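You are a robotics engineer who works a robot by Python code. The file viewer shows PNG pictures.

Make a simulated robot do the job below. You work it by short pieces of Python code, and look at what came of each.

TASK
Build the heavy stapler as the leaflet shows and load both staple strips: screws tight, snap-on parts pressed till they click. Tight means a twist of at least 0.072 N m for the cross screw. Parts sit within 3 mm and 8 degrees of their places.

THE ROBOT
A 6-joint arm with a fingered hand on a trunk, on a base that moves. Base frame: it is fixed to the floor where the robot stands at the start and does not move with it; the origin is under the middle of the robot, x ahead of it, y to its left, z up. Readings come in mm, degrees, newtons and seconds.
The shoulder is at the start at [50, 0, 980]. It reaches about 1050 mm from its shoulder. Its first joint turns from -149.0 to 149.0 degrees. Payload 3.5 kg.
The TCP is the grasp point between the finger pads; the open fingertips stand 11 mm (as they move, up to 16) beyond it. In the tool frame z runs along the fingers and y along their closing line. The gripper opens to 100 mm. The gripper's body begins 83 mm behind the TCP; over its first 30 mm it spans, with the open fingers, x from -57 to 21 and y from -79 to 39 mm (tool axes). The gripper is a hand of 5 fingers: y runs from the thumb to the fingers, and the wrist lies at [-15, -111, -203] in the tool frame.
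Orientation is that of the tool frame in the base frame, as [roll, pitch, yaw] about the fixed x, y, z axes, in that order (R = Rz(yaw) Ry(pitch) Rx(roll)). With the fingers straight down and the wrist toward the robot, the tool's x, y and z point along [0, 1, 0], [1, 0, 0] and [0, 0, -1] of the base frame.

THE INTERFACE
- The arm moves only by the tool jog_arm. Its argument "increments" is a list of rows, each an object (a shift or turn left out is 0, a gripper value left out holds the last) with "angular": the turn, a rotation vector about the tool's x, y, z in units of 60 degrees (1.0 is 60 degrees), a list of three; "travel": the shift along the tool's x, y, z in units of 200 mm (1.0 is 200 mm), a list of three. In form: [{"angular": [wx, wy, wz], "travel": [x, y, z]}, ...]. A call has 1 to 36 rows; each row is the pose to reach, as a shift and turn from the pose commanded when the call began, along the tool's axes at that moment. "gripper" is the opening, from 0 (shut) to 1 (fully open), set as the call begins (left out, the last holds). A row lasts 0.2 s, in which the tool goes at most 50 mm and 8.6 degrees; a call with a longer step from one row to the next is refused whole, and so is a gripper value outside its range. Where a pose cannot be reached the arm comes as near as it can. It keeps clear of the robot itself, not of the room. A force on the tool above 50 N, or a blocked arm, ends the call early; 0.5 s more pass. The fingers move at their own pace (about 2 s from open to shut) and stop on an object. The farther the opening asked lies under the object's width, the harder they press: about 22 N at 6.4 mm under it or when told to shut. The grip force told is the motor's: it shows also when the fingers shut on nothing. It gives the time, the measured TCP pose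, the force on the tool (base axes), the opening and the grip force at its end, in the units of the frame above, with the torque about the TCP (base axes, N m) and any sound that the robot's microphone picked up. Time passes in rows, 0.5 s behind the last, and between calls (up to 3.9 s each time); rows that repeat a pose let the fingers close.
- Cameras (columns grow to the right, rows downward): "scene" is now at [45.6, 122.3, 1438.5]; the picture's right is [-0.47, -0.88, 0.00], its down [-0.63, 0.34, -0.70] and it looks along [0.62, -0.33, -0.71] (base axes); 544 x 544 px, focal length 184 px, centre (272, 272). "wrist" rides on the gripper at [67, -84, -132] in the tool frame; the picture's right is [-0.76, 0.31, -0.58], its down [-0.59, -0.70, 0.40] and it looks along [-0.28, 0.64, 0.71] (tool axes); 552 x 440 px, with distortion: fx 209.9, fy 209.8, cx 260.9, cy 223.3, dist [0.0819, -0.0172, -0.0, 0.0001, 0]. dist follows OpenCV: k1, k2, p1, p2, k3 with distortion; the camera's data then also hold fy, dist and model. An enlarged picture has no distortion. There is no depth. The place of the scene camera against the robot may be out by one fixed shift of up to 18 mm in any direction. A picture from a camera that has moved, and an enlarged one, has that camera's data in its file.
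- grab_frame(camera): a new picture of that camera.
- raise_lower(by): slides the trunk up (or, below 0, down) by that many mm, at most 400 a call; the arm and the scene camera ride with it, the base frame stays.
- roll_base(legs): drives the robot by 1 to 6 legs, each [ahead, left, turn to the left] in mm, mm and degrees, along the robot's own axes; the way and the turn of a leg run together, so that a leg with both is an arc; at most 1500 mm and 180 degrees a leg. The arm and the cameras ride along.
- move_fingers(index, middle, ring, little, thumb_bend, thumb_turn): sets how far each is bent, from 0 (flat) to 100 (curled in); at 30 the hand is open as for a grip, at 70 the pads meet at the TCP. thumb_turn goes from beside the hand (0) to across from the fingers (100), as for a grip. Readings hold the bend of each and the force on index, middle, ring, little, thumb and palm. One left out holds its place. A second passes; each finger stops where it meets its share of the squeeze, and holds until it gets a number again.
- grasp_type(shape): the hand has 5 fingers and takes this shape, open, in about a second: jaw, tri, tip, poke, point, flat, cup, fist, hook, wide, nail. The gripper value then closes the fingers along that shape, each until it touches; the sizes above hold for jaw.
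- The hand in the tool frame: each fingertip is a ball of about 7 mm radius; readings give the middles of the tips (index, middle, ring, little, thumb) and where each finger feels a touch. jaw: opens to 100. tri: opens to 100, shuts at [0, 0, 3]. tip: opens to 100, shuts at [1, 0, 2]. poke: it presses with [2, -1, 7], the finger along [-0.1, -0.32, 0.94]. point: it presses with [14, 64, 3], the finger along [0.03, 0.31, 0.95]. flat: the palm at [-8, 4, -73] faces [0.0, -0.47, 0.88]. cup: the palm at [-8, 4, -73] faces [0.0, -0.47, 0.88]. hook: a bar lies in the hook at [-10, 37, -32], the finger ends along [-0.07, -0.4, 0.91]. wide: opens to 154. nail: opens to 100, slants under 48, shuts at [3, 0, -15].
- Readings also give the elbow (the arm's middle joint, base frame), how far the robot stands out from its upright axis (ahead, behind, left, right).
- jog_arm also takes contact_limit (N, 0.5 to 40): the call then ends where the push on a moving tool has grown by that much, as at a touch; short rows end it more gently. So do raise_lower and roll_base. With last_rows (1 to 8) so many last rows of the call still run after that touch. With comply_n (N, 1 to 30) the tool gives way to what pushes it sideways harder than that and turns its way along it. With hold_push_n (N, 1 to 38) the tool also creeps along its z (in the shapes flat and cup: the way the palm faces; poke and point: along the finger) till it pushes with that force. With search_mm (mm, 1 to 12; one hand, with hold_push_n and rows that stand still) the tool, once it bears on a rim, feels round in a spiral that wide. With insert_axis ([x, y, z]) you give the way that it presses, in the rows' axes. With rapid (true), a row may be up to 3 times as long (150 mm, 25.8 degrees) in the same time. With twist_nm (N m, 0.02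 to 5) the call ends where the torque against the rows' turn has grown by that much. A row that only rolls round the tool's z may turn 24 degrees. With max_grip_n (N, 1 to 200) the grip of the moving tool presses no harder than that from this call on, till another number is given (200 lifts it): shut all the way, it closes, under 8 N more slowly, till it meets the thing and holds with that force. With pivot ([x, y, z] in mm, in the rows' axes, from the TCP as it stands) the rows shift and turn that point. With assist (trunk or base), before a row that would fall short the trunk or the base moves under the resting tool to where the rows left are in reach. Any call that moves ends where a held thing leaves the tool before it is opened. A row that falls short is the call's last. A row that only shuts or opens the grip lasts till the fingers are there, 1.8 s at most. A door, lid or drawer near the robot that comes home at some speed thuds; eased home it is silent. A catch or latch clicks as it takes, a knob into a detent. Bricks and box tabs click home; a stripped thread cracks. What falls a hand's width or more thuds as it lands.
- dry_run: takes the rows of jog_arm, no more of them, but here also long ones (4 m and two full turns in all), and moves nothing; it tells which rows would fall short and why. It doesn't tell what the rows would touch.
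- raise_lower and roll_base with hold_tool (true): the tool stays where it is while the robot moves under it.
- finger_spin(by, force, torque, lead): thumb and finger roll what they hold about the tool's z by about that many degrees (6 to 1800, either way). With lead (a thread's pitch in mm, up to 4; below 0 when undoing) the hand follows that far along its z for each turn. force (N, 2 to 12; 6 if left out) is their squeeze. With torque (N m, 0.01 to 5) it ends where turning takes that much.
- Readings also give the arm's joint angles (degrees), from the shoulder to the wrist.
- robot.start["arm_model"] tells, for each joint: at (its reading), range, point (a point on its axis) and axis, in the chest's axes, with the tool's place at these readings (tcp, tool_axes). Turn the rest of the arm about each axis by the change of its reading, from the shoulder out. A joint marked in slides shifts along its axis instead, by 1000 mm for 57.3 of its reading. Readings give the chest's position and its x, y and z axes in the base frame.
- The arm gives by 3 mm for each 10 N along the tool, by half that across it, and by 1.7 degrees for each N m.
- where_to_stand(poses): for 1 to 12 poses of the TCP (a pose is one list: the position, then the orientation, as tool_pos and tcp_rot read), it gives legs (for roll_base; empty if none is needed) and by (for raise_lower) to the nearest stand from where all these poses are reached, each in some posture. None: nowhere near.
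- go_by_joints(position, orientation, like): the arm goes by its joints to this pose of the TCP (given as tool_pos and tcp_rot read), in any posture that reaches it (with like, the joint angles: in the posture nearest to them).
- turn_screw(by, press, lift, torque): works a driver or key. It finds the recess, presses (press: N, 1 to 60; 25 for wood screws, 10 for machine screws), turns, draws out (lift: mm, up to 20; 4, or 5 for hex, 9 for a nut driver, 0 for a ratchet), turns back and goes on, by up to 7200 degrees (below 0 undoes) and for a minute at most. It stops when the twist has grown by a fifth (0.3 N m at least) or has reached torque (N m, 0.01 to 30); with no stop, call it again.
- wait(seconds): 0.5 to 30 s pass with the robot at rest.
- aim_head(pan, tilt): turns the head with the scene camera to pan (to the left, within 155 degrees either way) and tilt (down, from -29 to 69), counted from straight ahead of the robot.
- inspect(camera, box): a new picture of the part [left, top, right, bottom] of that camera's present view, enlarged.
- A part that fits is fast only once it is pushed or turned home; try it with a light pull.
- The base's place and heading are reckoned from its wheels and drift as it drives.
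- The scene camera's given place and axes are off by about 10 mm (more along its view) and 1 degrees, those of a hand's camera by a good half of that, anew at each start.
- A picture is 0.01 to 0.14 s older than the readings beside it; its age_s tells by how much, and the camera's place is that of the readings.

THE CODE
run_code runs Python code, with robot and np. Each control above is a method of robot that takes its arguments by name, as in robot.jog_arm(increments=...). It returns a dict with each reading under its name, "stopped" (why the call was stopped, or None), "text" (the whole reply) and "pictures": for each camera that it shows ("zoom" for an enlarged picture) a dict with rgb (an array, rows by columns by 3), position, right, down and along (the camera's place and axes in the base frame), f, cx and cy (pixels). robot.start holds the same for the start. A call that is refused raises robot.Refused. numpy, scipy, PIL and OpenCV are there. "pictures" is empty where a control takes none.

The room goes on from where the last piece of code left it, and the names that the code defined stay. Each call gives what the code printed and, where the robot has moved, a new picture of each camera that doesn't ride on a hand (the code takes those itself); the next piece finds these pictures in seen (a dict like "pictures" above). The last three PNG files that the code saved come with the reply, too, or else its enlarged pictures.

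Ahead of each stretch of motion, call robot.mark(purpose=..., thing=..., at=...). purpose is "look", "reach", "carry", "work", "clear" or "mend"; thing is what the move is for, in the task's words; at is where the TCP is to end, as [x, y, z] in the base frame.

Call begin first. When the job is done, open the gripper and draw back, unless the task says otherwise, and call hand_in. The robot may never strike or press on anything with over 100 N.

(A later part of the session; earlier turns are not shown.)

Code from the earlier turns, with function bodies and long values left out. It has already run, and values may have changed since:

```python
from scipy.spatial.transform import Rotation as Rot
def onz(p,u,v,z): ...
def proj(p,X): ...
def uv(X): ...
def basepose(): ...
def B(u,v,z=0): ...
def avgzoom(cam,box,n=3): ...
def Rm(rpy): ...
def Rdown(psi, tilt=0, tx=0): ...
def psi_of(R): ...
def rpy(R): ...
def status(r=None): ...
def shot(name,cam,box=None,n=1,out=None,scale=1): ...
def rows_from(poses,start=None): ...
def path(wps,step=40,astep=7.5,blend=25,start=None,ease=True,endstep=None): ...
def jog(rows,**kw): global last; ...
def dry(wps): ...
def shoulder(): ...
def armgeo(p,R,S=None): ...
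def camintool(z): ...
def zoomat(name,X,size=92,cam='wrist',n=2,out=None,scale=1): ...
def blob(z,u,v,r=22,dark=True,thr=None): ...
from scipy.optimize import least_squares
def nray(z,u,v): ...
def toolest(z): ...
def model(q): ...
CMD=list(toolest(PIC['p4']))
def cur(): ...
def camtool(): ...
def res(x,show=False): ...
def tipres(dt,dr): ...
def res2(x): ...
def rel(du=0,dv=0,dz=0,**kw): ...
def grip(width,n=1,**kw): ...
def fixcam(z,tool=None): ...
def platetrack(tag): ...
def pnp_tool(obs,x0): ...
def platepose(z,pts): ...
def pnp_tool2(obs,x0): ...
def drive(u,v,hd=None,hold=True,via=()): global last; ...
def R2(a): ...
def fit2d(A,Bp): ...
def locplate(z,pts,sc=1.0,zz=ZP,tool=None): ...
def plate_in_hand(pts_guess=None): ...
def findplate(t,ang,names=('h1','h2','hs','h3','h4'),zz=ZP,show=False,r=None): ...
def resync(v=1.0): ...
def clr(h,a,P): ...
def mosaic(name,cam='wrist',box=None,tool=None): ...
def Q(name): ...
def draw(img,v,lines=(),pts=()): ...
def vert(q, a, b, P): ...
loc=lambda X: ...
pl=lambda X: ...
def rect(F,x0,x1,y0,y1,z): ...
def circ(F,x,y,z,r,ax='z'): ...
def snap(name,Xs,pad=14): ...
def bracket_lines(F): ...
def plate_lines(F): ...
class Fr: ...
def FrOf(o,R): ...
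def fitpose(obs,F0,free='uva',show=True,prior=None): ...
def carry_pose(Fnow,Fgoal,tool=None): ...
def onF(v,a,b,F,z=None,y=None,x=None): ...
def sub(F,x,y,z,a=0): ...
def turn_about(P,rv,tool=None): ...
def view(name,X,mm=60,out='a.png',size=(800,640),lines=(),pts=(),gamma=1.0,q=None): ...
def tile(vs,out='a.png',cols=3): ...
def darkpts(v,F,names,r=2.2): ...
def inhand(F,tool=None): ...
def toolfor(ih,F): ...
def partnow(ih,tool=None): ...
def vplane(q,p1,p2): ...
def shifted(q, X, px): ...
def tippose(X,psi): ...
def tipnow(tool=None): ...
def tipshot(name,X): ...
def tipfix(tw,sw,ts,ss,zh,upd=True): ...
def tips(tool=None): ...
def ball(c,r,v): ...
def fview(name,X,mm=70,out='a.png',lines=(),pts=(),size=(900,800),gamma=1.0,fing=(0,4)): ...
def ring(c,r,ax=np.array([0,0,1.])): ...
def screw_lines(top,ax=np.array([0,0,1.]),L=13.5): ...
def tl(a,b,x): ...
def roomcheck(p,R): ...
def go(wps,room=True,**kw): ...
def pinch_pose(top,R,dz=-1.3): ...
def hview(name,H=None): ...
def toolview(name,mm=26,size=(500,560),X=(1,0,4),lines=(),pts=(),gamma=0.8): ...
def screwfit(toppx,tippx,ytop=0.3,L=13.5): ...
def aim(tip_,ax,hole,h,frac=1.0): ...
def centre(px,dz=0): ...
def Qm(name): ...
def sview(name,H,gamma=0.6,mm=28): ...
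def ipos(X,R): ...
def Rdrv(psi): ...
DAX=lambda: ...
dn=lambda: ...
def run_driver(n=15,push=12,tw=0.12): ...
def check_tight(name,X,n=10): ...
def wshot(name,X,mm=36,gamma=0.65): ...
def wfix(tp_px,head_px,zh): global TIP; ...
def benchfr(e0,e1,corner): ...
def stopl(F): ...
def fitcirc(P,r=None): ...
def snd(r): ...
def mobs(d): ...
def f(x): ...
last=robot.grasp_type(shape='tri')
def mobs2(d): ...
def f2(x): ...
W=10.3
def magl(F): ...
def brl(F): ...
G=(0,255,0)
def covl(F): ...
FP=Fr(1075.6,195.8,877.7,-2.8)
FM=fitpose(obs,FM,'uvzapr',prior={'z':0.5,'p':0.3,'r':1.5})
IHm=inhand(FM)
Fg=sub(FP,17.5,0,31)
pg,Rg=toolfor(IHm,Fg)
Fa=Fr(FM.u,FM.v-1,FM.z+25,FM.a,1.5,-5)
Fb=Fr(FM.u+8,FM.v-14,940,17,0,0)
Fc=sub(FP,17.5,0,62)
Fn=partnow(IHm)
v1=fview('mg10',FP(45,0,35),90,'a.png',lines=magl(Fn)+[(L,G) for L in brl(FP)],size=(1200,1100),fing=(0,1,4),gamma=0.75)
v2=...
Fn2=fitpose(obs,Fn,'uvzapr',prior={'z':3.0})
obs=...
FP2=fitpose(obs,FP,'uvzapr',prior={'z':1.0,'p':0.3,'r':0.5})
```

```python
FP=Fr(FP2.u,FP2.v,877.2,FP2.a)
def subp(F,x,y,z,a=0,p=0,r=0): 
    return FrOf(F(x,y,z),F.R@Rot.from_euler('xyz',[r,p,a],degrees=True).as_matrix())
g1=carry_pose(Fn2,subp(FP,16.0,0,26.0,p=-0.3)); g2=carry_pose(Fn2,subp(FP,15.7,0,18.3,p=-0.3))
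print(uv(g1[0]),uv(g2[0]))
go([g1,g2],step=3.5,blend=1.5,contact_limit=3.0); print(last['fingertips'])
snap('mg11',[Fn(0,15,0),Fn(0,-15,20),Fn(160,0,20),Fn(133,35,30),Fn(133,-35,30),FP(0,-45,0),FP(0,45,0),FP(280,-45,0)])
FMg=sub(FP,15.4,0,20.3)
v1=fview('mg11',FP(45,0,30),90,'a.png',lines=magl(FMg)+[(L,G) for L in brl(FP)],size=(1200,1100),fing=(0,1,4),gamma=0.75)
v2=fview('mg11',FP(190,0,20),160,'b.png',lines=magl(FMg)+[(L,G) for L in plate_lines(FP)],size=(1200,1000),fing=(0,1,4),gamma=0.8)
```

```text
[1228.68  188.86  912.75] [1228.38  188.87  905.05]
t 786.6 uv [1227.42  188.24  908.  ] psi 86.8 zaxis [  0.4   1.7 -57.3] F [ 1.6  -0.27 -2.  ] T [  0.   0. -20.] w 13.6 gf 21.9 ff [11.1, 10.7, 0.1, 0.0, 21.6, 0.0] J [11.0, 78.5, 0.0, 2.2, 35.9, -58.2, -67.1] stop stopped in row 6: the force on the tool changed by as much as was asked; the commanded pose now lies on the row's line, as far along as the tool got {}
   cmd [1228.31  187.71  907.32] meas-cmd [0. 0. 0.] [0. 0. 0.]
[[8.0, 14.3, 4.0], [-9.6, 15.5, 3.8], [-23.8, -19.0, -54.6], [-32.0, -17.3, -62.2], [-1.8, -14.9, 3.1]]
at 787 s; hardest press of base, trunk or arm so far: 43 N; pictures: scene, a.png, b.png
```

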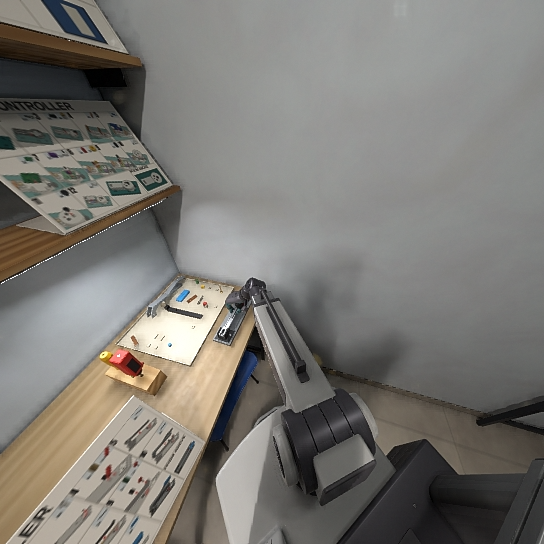

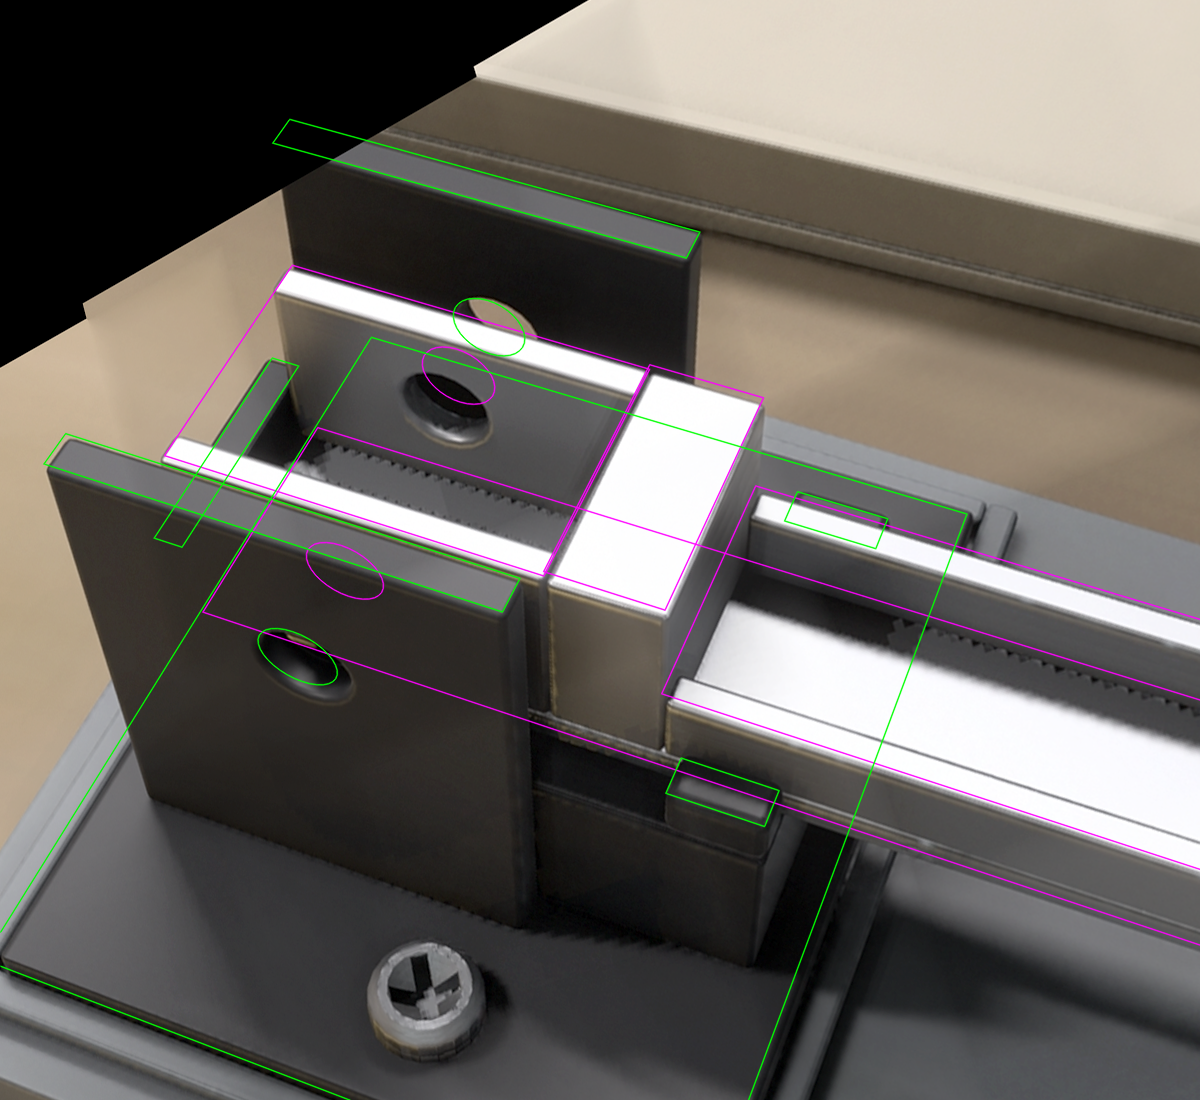

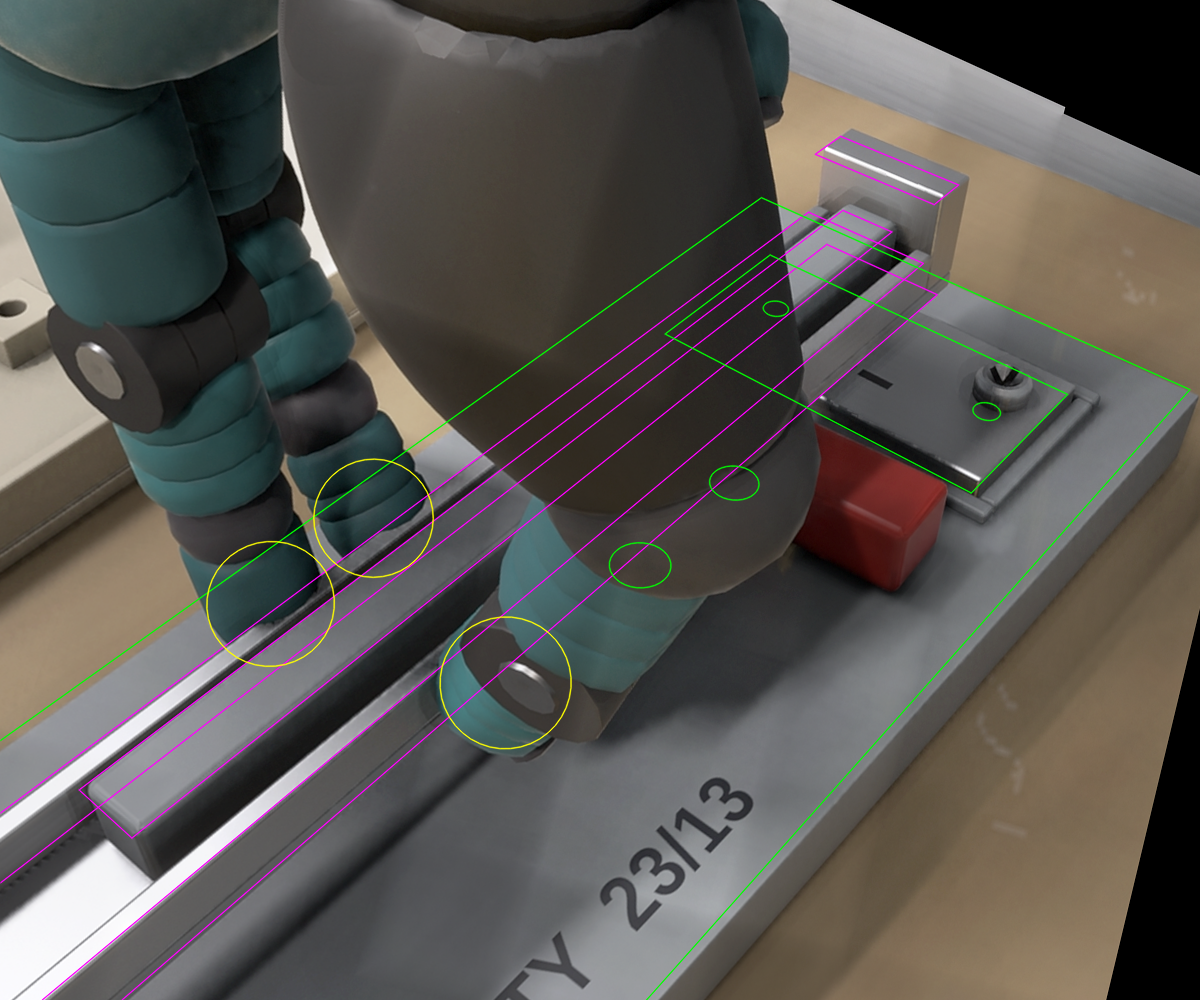

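```python
obs=[(v1,(0,W,19.2),(289,269)),(v1,(0,-W,19.2),(160,461)),(v1,(29.5,-W,19.2),(544,580)),(v1,(29.5,W,19.2),(648,371)),(v1,(38.4,W,19.7),(764,404)),(v1,(38.4,-W,19.7),(665,617)),(v1,(38.4,-W,9.5),(666,703)),(v1,(38.4,W,9.5),(761,494)),(v1,(13.6,W-2.4,12),(447,410)),
 (v2,(98.6,4.35,12.4),(83,795)),(v2,(98.6,-4.35,12.4),(137,839)),(v2,(236,-W,19.7),(944,198)),(v2,(242.7,-W,19.7),(969,177)),(v2,(236,W,19.7),(823,148)),(v2,(242.7,W,19.7),(849,129)),(v2,(236,-W,9.5),(931,258))]
Fn2=fitpose(obs,FMg,'uvzapr',prior={'z':2.0})
obs=[(v1,(11.9,-18.6,46.3),(47,470)),(v1,(11.9,-15.7,46.3),(67,437)),(v1,(45.6,-15.7,46.3),(525,582)),(v1,(45.6,-18.6,46.3),(508,617)),(v1,(45.6,18.6,46.3),(702,234)),(v1,(11.9,-18.6,3.9),(149,798)),(v1,(45.6,-18.6,3.9),(520,930)),(v1,(29.3,-18.6,32.6),(305,668)),(v1,(40.8,-27.9,7.5),(427,986)),
 (v2,(288.4,-43.3,0),(1199,396)),(v2,(261.8,-21,8.4),(1004,379))]
FP2=fitpose(obs,FP,'uvzapr',prior={'z':1.0,'p':0.3,'r':0.5})
for P in [(0,0,0),(13.6,0,12),(44,0,0),(139,0,0),(184,0,0),(242.7,0,0)]: print(P,FP2.inv(Fn2(*P)).round(2))
print('bracket hole',onF(v1,305,668,FP2,y=-18.6),'mag hole',onF(v1,447,410,FP2,y=7.9))
```

```text
Fr(1090.14,193.81,897.27,-2.67,p=-0.42,r=-0.29) res [0.36 0.25 0.19 0.36 0.06 0.11 0.39 0.39 0.44 0.54 0.06 0.1  0.22 0.04
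 0.12 0.29]
Fr(1074.93,194.94,877.18,-2.83,p=0.13,r=0.00) res [0.17 0.24 0.25 0.18 0.49 0.34 0.29 0.48 0.83 0.28 0.32]
(0, 0, 0) [15.2  -0.38 20.13]
(13.6, 0, 12) [28.68 -0.28 32.26]
(44, 0, 0) [59.2  -0.26 20.56]
(139, 0, 0) [154.19   0.01  21.48]
(184, 0, 0) [199.19   0.13  21.92]
(242.7, 0, 0) [257.89   0.29  22.49]
bracket hole [ 29.53 -18.6   32.02] mag hole [28.58  7.9  31.23]
at 787 s; hardest press of base, trunk or arm so far: 43 N; pictures: none, as the robot has not moved
```

```python
g2=carry_pose(Fn2,subp(FP2,16.0,0,19.8,p=0))
print(uv(g2[0]-CMD[0]))
go([g2],step=1.0,upd=False); print(last['fingertips'])
robot.mark(purpose='clear',thing='magazine',at=[float(x) for x in CMD[0]+[0,0,30]])
grip(38,2); status()
snap('mg12',[Fn(0,15,0),Fn(0,-15,20),Fn(160,0,20),Fn(133,35,30),Fn(133,-35,30),FP(0,-45,0),FP(0,45,0),FP(280,-45,0)])
FP=Fr(FP2.u,FP2.v,877.2,FP2.a); FMg=sub(FP,16.0,0,20.3)
v1=fview('mg12',FP(45,0,30),90,'a.png',lines=magl(FMg)+[(L,G) for L in brl(FP)],size=(1200,1100),fing=(0,1,4),gamma=0.75)
v2=fview('mg12',FP(190,0,20),160,'b.png',lines=magl(FMg)+[(L,G) for L in plate_lines(FP)],size=(1200,1000),fing=(0,1,4),gamma=0.8)
```

```text
[ 0.89 -0.09 -1.67]
t 787.4 uv [1227.6   188.51  907.6 ] psi 86.6 zaxis [ -0.1   1.6 -57.3] F [0.71 0.55 1.4 ] T [ 17. -38. -30.] w 13.9 gf 22.1 ff [12.5, 10.5, 0.1, 0.1, 22.3, 0.1] J [11.1, 78.5, 0.0, 2.3, 35.9, -58.6, -66.8] stop None {}
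   cmd [1229.19  187.61  905.65] meas-cmd [0.46 0.75 1.91] [-0.44 -0.03  0.1 ]
[[8.0, 14.3, 4.0], [-9.6, 15.5, 3.8], [-23.8, -19.0, -54.6], [-32.0, -17.3, -62.2], [-1.4, -15.5, 2.7]]
t 789.3 uv [1229.03  187.47  906.3 ] psi 86.7 zaxis [ -0.    1.5 -57.3] F [0.3  0.11 0.1 ] T [ 32.  25. -20.] w 38.2 gf 0.0 ff [0.1, 0.1, 0.0, 0.0, 0.0, 0.1] J [11.1, 78.3, 0.0, 2.3, 36.0, -58.5, -66.9] stop None {}
at 789 s; hardest press of base, trunk or arm so far: 43 N; pictures: scene, a.png, b.png
```

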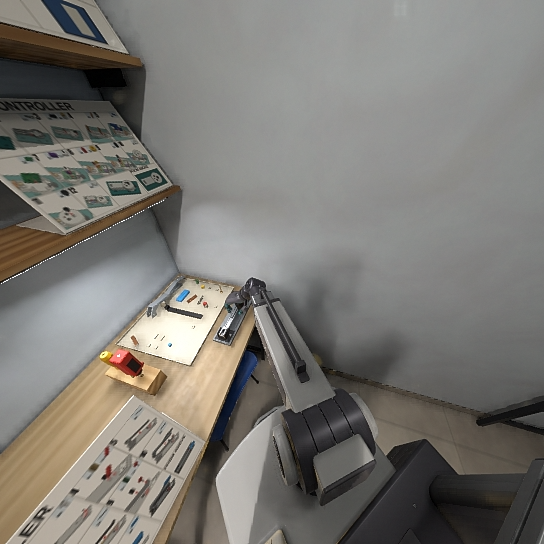

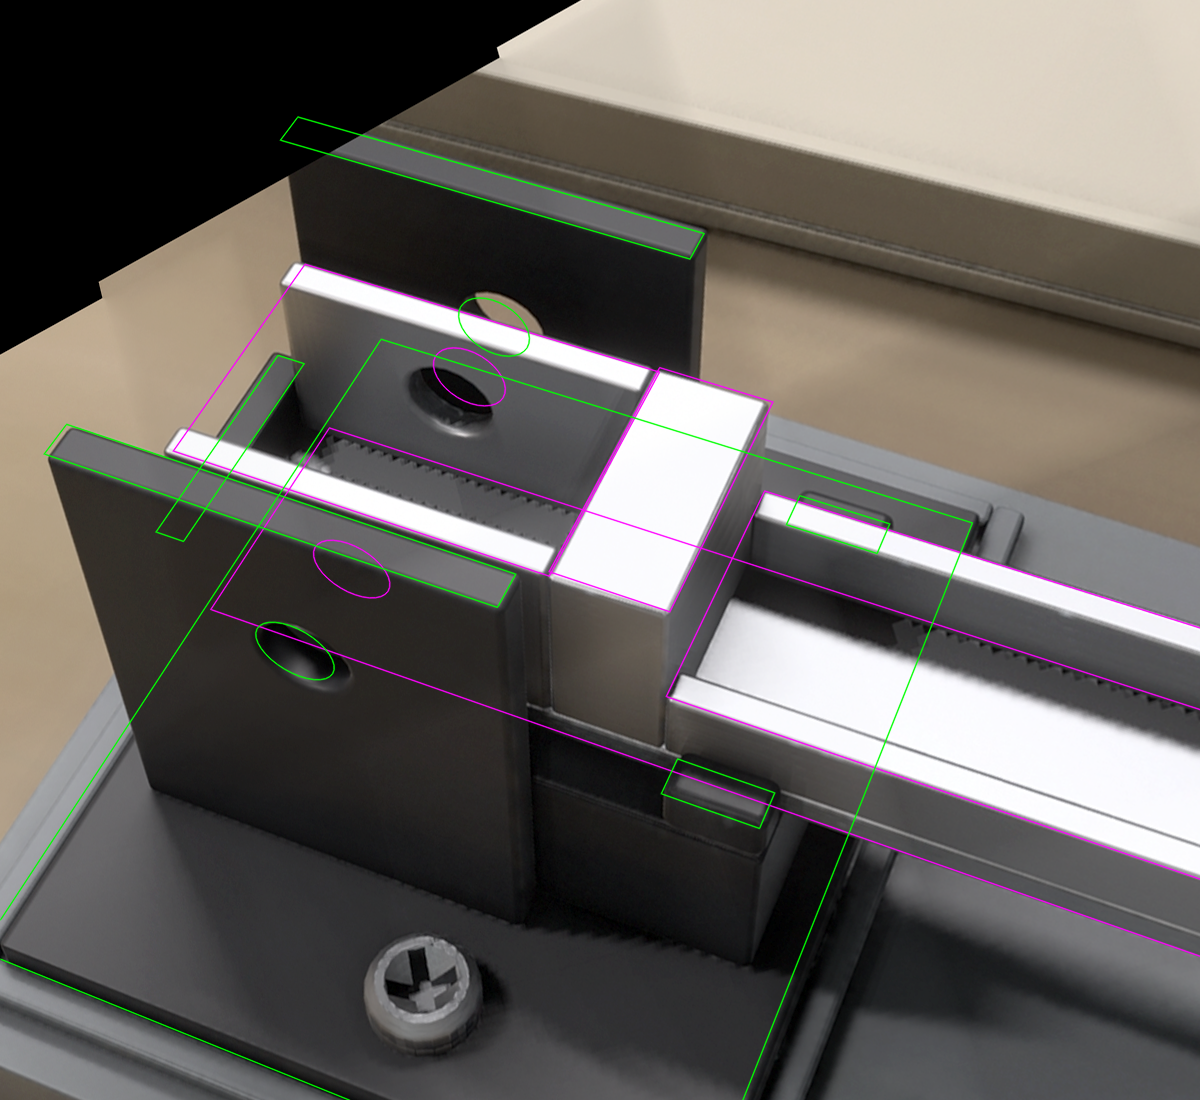

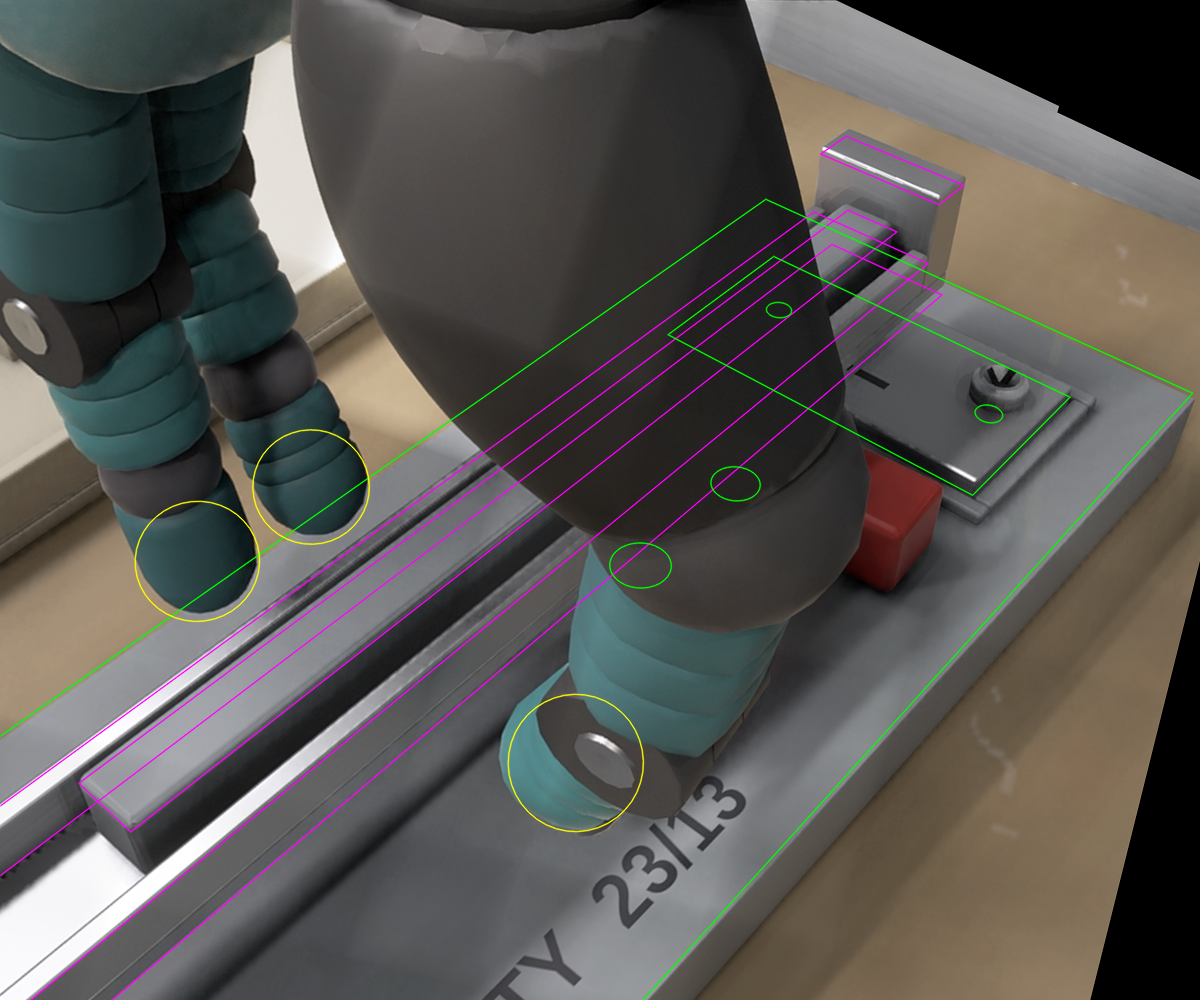

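```python
s1=view('M2',B(1269,474,872),85,'a.png',size=(1100,800))
s2=view('mg4',B(982,590,872),95,'b.png',size=(1100,800))
s3=view('M2',B(1272,420,872),85,'c.png',size=(1100,800),gamma=0.7); print(uv(s1['position']),uv(s2['position']))
```

```text
[1232.82  352.11 1116.35] [1157.21  261.64 1095.95]
at 789 s; hardest press of base, trunk or arm so far: 43 N; pictures: a.png, b.png, c.png
```

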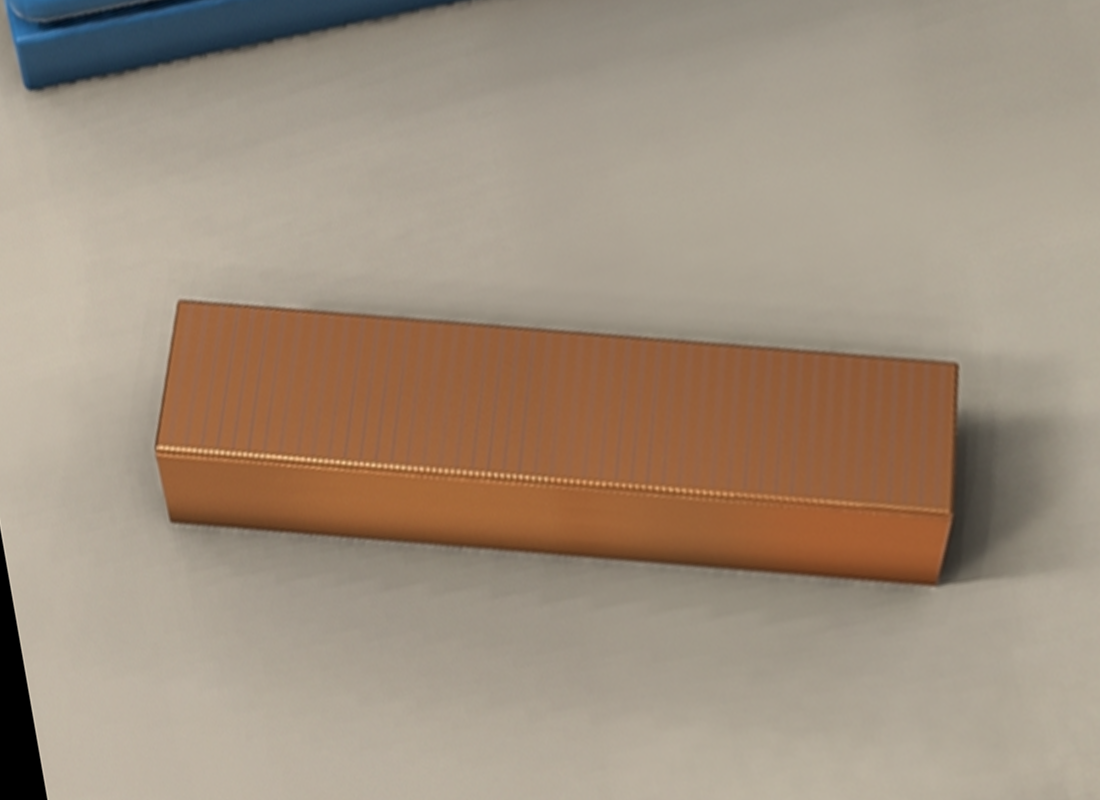

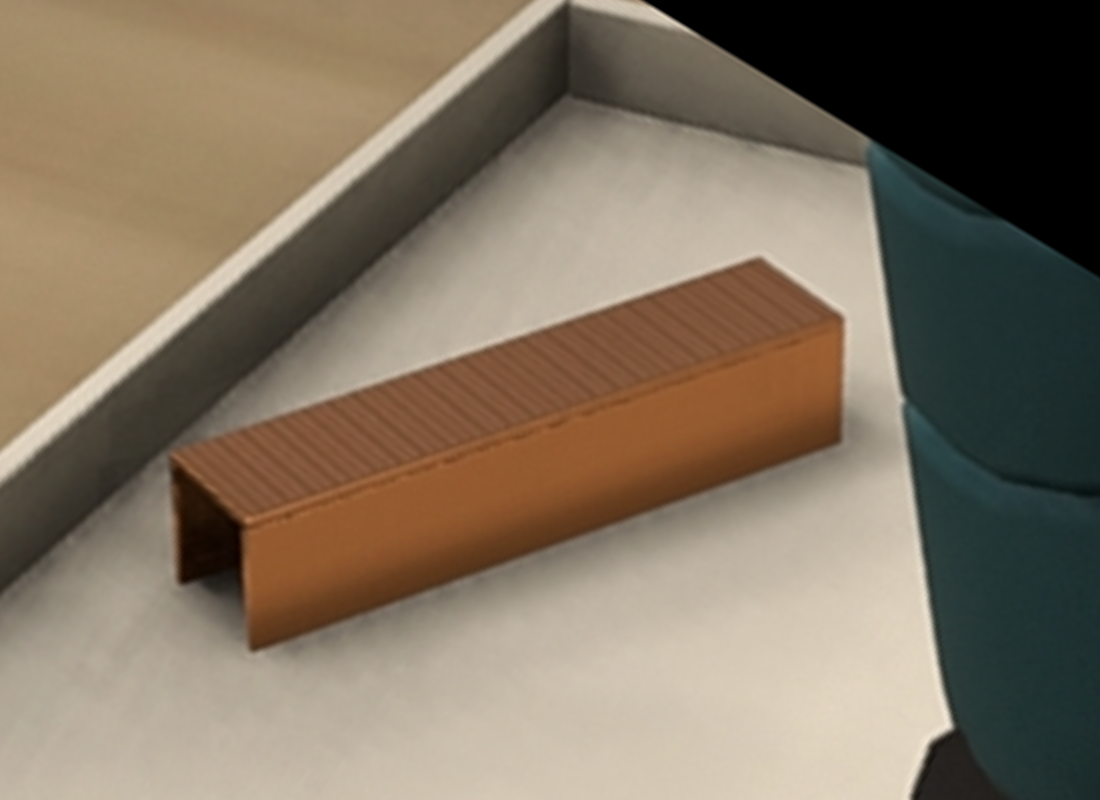

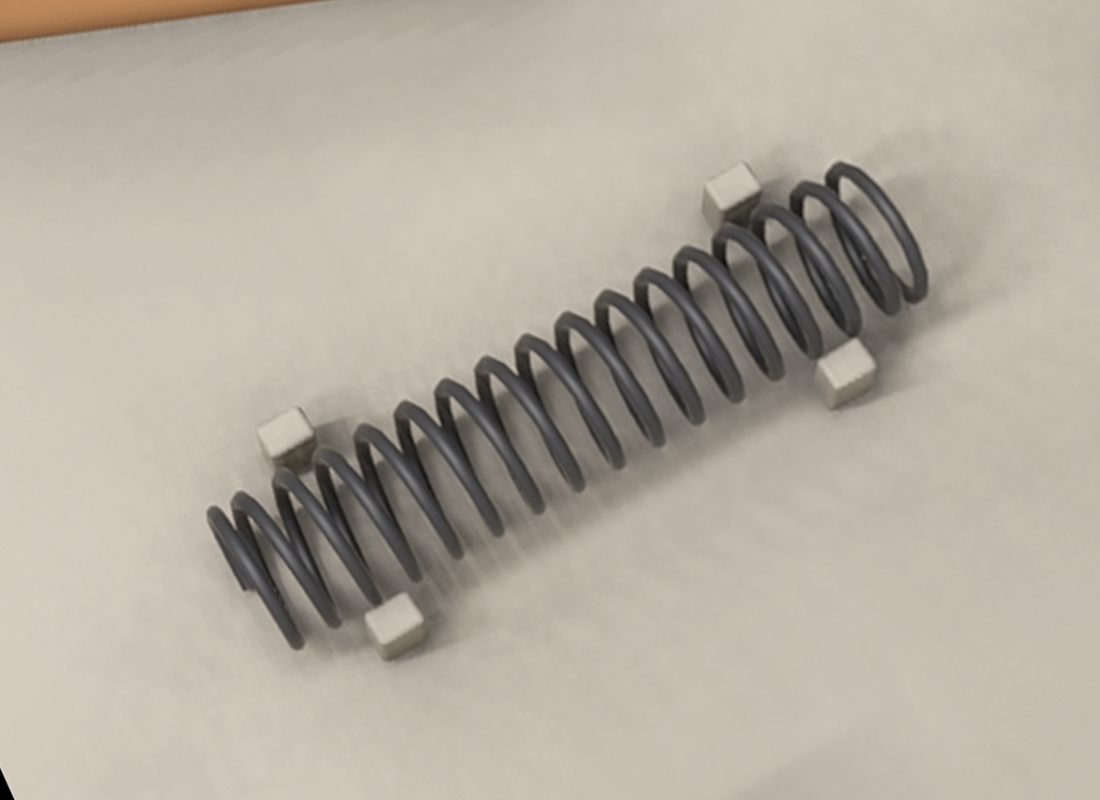

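```python
def fitbox(obs,x0,z=866.5):
    # obs: (view,(sx,sy,top),px); x0: u,v,a,L,W,H
    def f(x):
        F=Fr(x[0],x[1],z,x[2]); r=[]
        for v_,(sx,sy,t_),px in obs:
            X=F(sx*x[3]/2,sy*x[4]/2,t_*x[5]); r+=list((proj(v_,X)[0]-px)*np.linalg.norm(X-v_['position'])/v_['f'])
        return r
    o=least_squares(f,x0); print(o.x.round(2),np.linalg.norm(o.fun.reshape(-1,2),axis=1).round(2)); return o.x
x1=fitbox([(s1,(-1,1,1),(178,299)),(s1,(1,1,1),(959,363)),(s1,(1,-1,1),(952,514)),(s1,(-1,-1,1),(155,450)),(s1,(-1,-1,0),(170,521)),(s1,(1,-1,0),(938,584))],[1269,474,-25,60,13,12])
x2=fitbox([(s2,(-1,1,1),(169,455)),(s2,(1,1,1),(762,257)),(s2,(1,-1,1),(844,318)),(s2,(-1,-1,1),(247,524)),(s2,(-1,-1,0),(251,652)),(s2,(1,-1,0),(841,441)),(s2,(-1,1,0),(177,583))],[982,590,50,60,13,12])
P=[onz(s3,a,b,872.5) for a,b in [(207,508),(298,652),(843,160),(926,298)]]; print([uv(p) for p in P],np.linalg.norm(P[0]-P[1]),np.linalg.norm(P[0]-P[2]),np.linalg.norm(P[1]-P[3]))
for px in [(286,432),(396,616),(731,185),(847,363)]: print(uv(onz(s3,*px,871.5)))
print(vert(s3,388,640,onz(s3,388,660,866.5)))
print(uv(onz(s2,570,96,866.5)),uv(onz(s2,30,565,866.5)))
```

```text
[1268.54  469.95  -21.72   59.5    12.82   12.31] [0.07 0.07 0.08 0.05 0.02 0.09]
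[983.72 580.57  61.62  59.71  12.4   12.49] [0.08 0.13 0.12 0.08 0.04 0.02 0.11]
[array([1244.92,  425.45,  872.5 ]), array([1245.53,  412.09,  872.5 ]), array([1301.9 ,  425.53,  872.5 ]), array([1301.45,  412.45,  872.5 ])] 13.374505042021072 56.97891598113563 55.92385474685714
[1253.13  428.08  871.5 ]
[1253.36  411.08  871.5 ]
[1293.4   428.45  871.5 ]
[1293.58  411.22  871.5 ]
(np.float64(872.7681409855724), np.float64(0.2963705735060228))
[952.13 650.16 866.5 ] [951.84 553.83 866.5 ]
at 789 s; hardest press of base, trunk or arm so far: 43 N; pictures: none, as the robot has not moved
```

```python
def stripl(F): return [rect(F,-29.75,29.75,-6.35,6.35,0),rect(F,-29.75,29.75,-6.35,6.35,12.4)]
FS=Fr(1268.5,469.5,866.5,-21.7); Rs=Rdown(68.3,tilt=0)
robot.mark(purpose='reach',thing='staple strip 1',at=[float(x) for x in FS(0,0,12)])
go([(CMD[0]+[0,0,35],CMD[1]),(B(1245,290,950),Rdown(80)),(FS(0,-25,62),Rs),(FS(0,0,34),Rs)],step=40,blend=22,gripper=0.38)
snap('s1a',[FS(-35,10,0),FS(35,10,0),FS(-35,-10,0),FS(35,-10,0),FS(0,30,40),FS(0,-40,30)])
v=fview('s1a',FS(0,0,10),100,'a.png',lines=stripl(FS),size=(1100,1000),fing=(0,1,4))
zs=zoomat('mgok',FP(140,0,20),size=110,cam='scene',out='b.png',scale=2)
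```

```text
t 791.8 uv [1269.5   471.44  898.3 ] psi 67.9 zaxis [ -0.1  -0.3 -57.3] F [ 0.04 -0.22  0.2 ] T [ 5. 42. 30.] w 38.2 gf 0.1 ff [0.1, 0.0, 0.1, 0.0, 0.0, 0.0] J [-8.7, 81.4, 0.0, 14.0, 12.2, -46.3, -20.4] stop None {}
   cmd [1269.14  470.9   898.91] meas-cmd [ 0.85  1.87 -2.12] [-0.26  0.12 -0.34]
at 792 s; hardest press of base, trunk or arm so far: 43 N; pictures: scene, a.png, b.png
```

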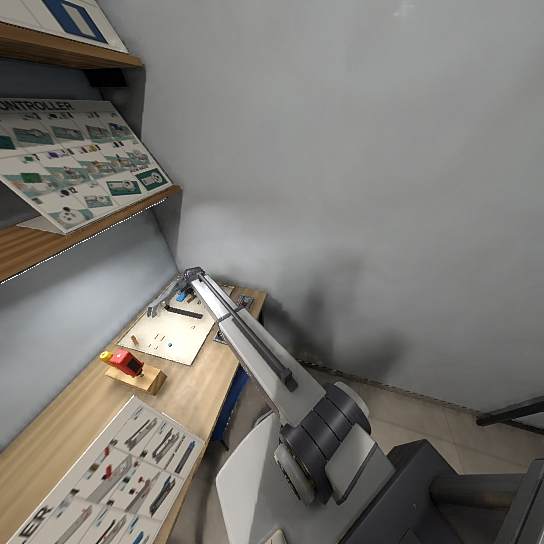

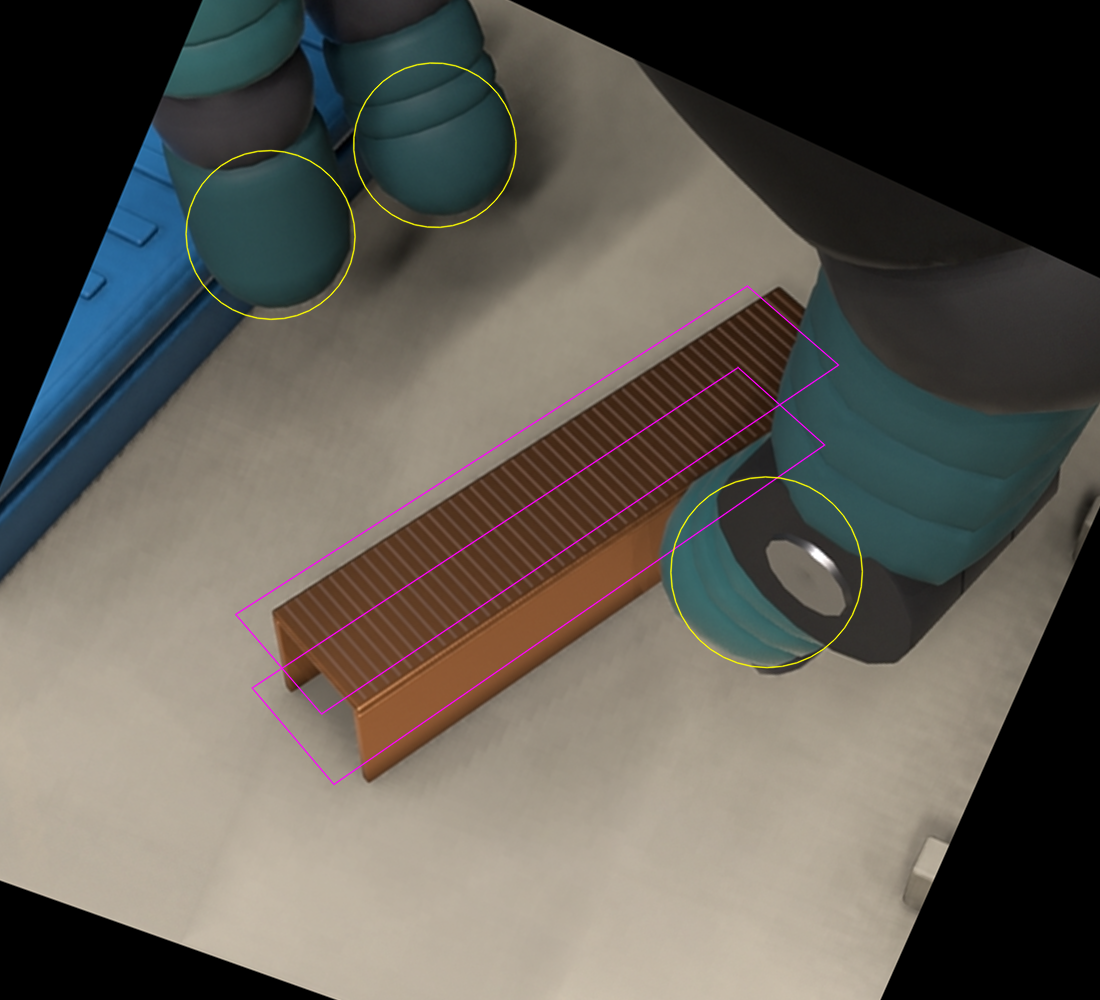

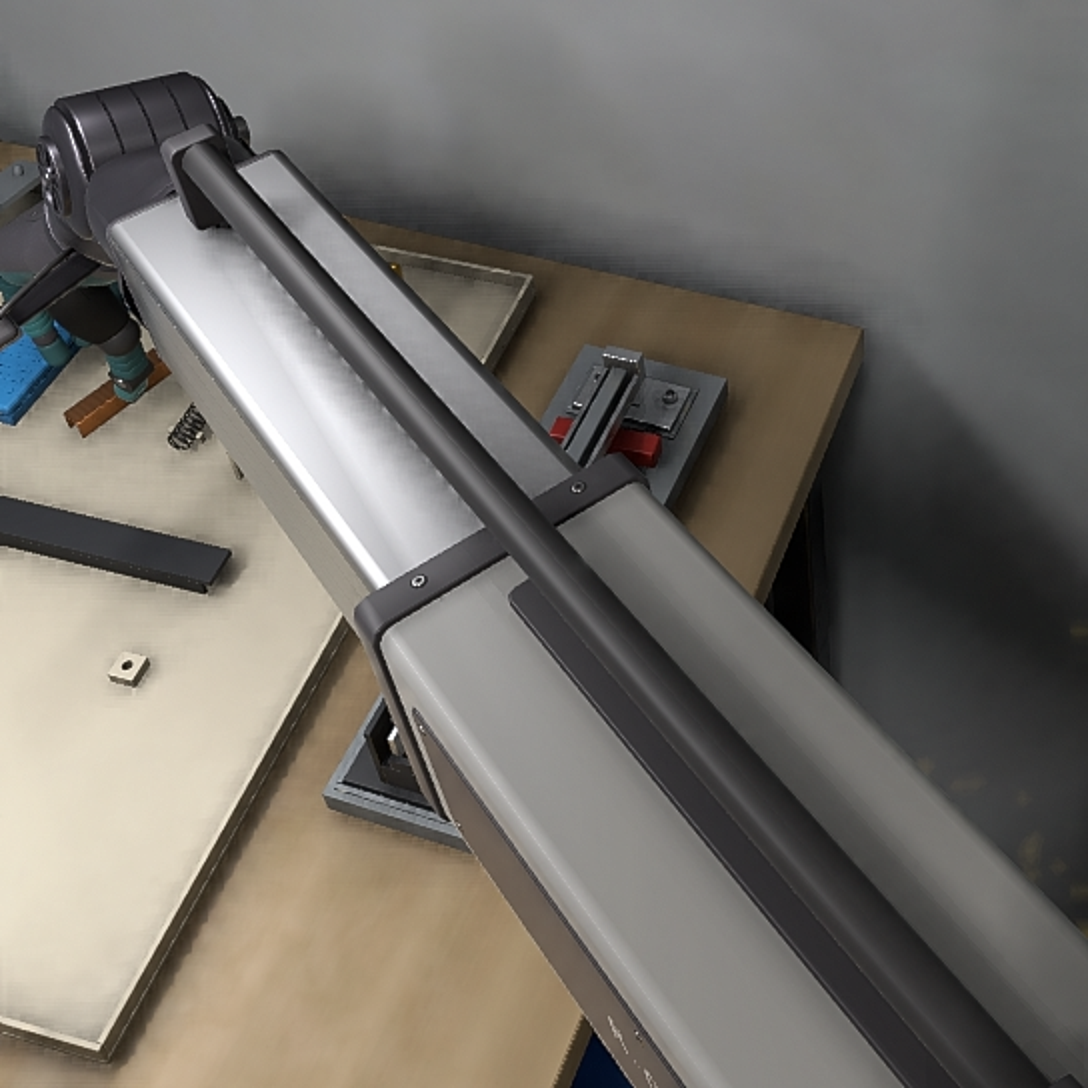

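```python
SL,SW,SH=29.75,6.35,12.4
FS=fitpose([(v,(-SL,SW,SH),(272,611)),(v,(SL,SW,SH),(779,286)),(v,(-SL,-SW,SH),(357,713)),(v,(-SL,-SW,0),(367,783)),(v,(-SL,SW,0),(287,690))],FS,'uvaz',prior={'z':0.7})
Rs=Rdown(FS.a+90,tilt=0); ps=FS(0,0,11.8)-Rs@np.array([0,-0.3,0]); 
go([(ps+[0,0,8],Rs),(ps,Rs)],step=8,blend=3,gripper=0.26,contact_limit=2.5); print(last['fingertips'],last.get('touch'))
snap('s1b',[FS(-35,10,0),FS(35,10,0),FS(-35,-10,0),FS(35,-10,0),FS(0,30,20),FS(0,-40,10)])
v=fview('s1b',FS(0,0,8),85,'a.png',lines=stripl(FS),size=(1100,1000),fing=(0,1,4))
```

```text
Fr(1270.09,466.90,866.39,-21.80,p=0.00,r=0.00) res [0.23 0.03 0.07 0.11 0.3 ]
t 793.1 uv [1270.25  467.22  877.9 ] psi 67.9 zaxis [ -0.1  -0.2 -57.3] F [-0.13 -0.48 -0.3 ] T [22.  4. 20.] w 25.3 gf 0.1 ff [0.1, 0.0, 0.0, 0.0, 0.0, 0.0] J [-8.3, 79.8, 0.0, 14.0, 12.9, -44.7, -21.4] stop None {}
   cmd [1270.53  467.01  878.07] meas-cmd [ 0.76 -0.38 -0.27] [-0.18  0.06 -0.22]
[[8.4, 19.8, 4.0], [-8.8, 19.7, 4.0], [-24.3, -17.4, -41.0], [-32.3, -16.1, -49.0], [-0.1, -20.9, 3.3]] None
at 793 s; hardest press of base, trunk or arm so far: 43 N; pictures: scene, a.png
```

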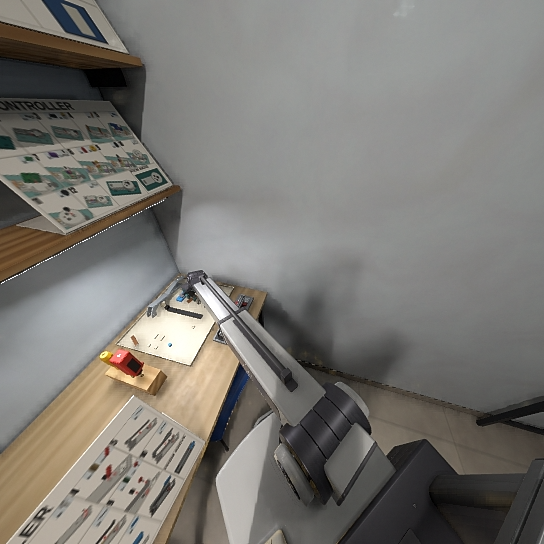

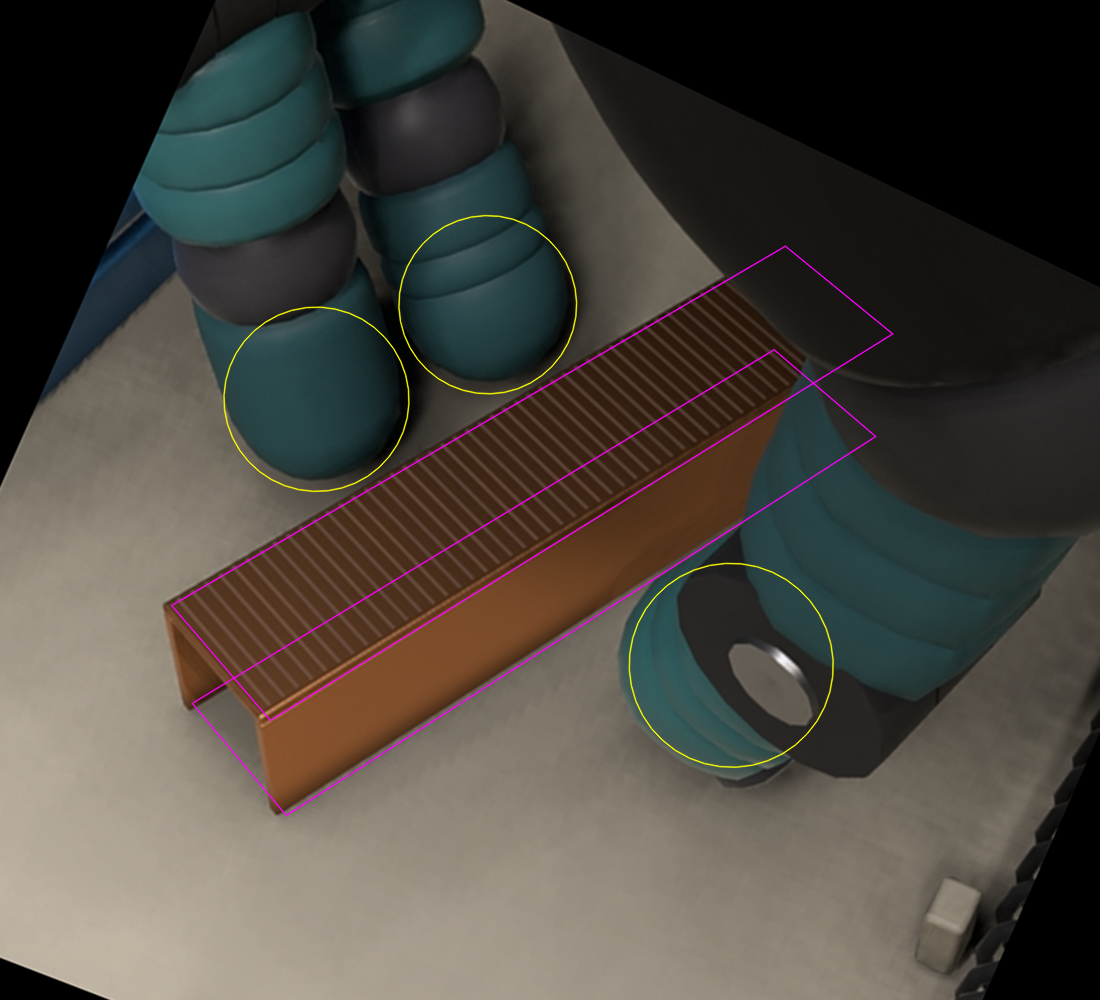

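```python
go([(CMD[0]+[0,0,1.0]+FS.R@[-0.4,0,0],CMD[1])],hold=3,gripper=0.0,max_grip_n=8); print(last['fingertips'],last.get('touch'))
snap('s1c',[FS(-35,10,0),FS(35,10,0),FS(-35,-10,0),FS(35,-10,0),FS(0,30,20),FS(0,-40,10)])
v=fview('s1c',FS(0,0,8),85,'a.png',lines=stripl(FS),size=(1100,1000),fing=(0,1,4))
```

```text
t 794.4 uv [1269.7   466.79  879.4 ] psi 67.9 zaxis [ -0.1  -0.2 -57.3] F [ 0.03  0.78 -0.2 ] T [-24. -18.   0.] w 9.5 gf 7.8 ff [2.9, 3.9, 0.0, 0.0, 6.9, 0.1] J [-8.4, 79.9, 0.0, 14.0, 12.8, -44.7, -21.2] stop None {}
   cmd [1270.18  466.9   879.26] meas-cmd [ 0.04 -0.82  0.61] [-0.08  0.03 -0.14]
[[8.6, 12.2, 2.4], [-9.2, 9.9, 4.1], [-23.5, -17.8, -44.5], [-32.1, -16.5, -51.7], [0.4, -13.7, 2.7]] [[8.8, 6.3, 3.3], [-7.1, 4.2, 3.6], None, None, [0.2, -7.0, 2.6]]
at 794 s; hardest press of base, trunk or arm so far: 43 N; pictures: scene, a.png
```

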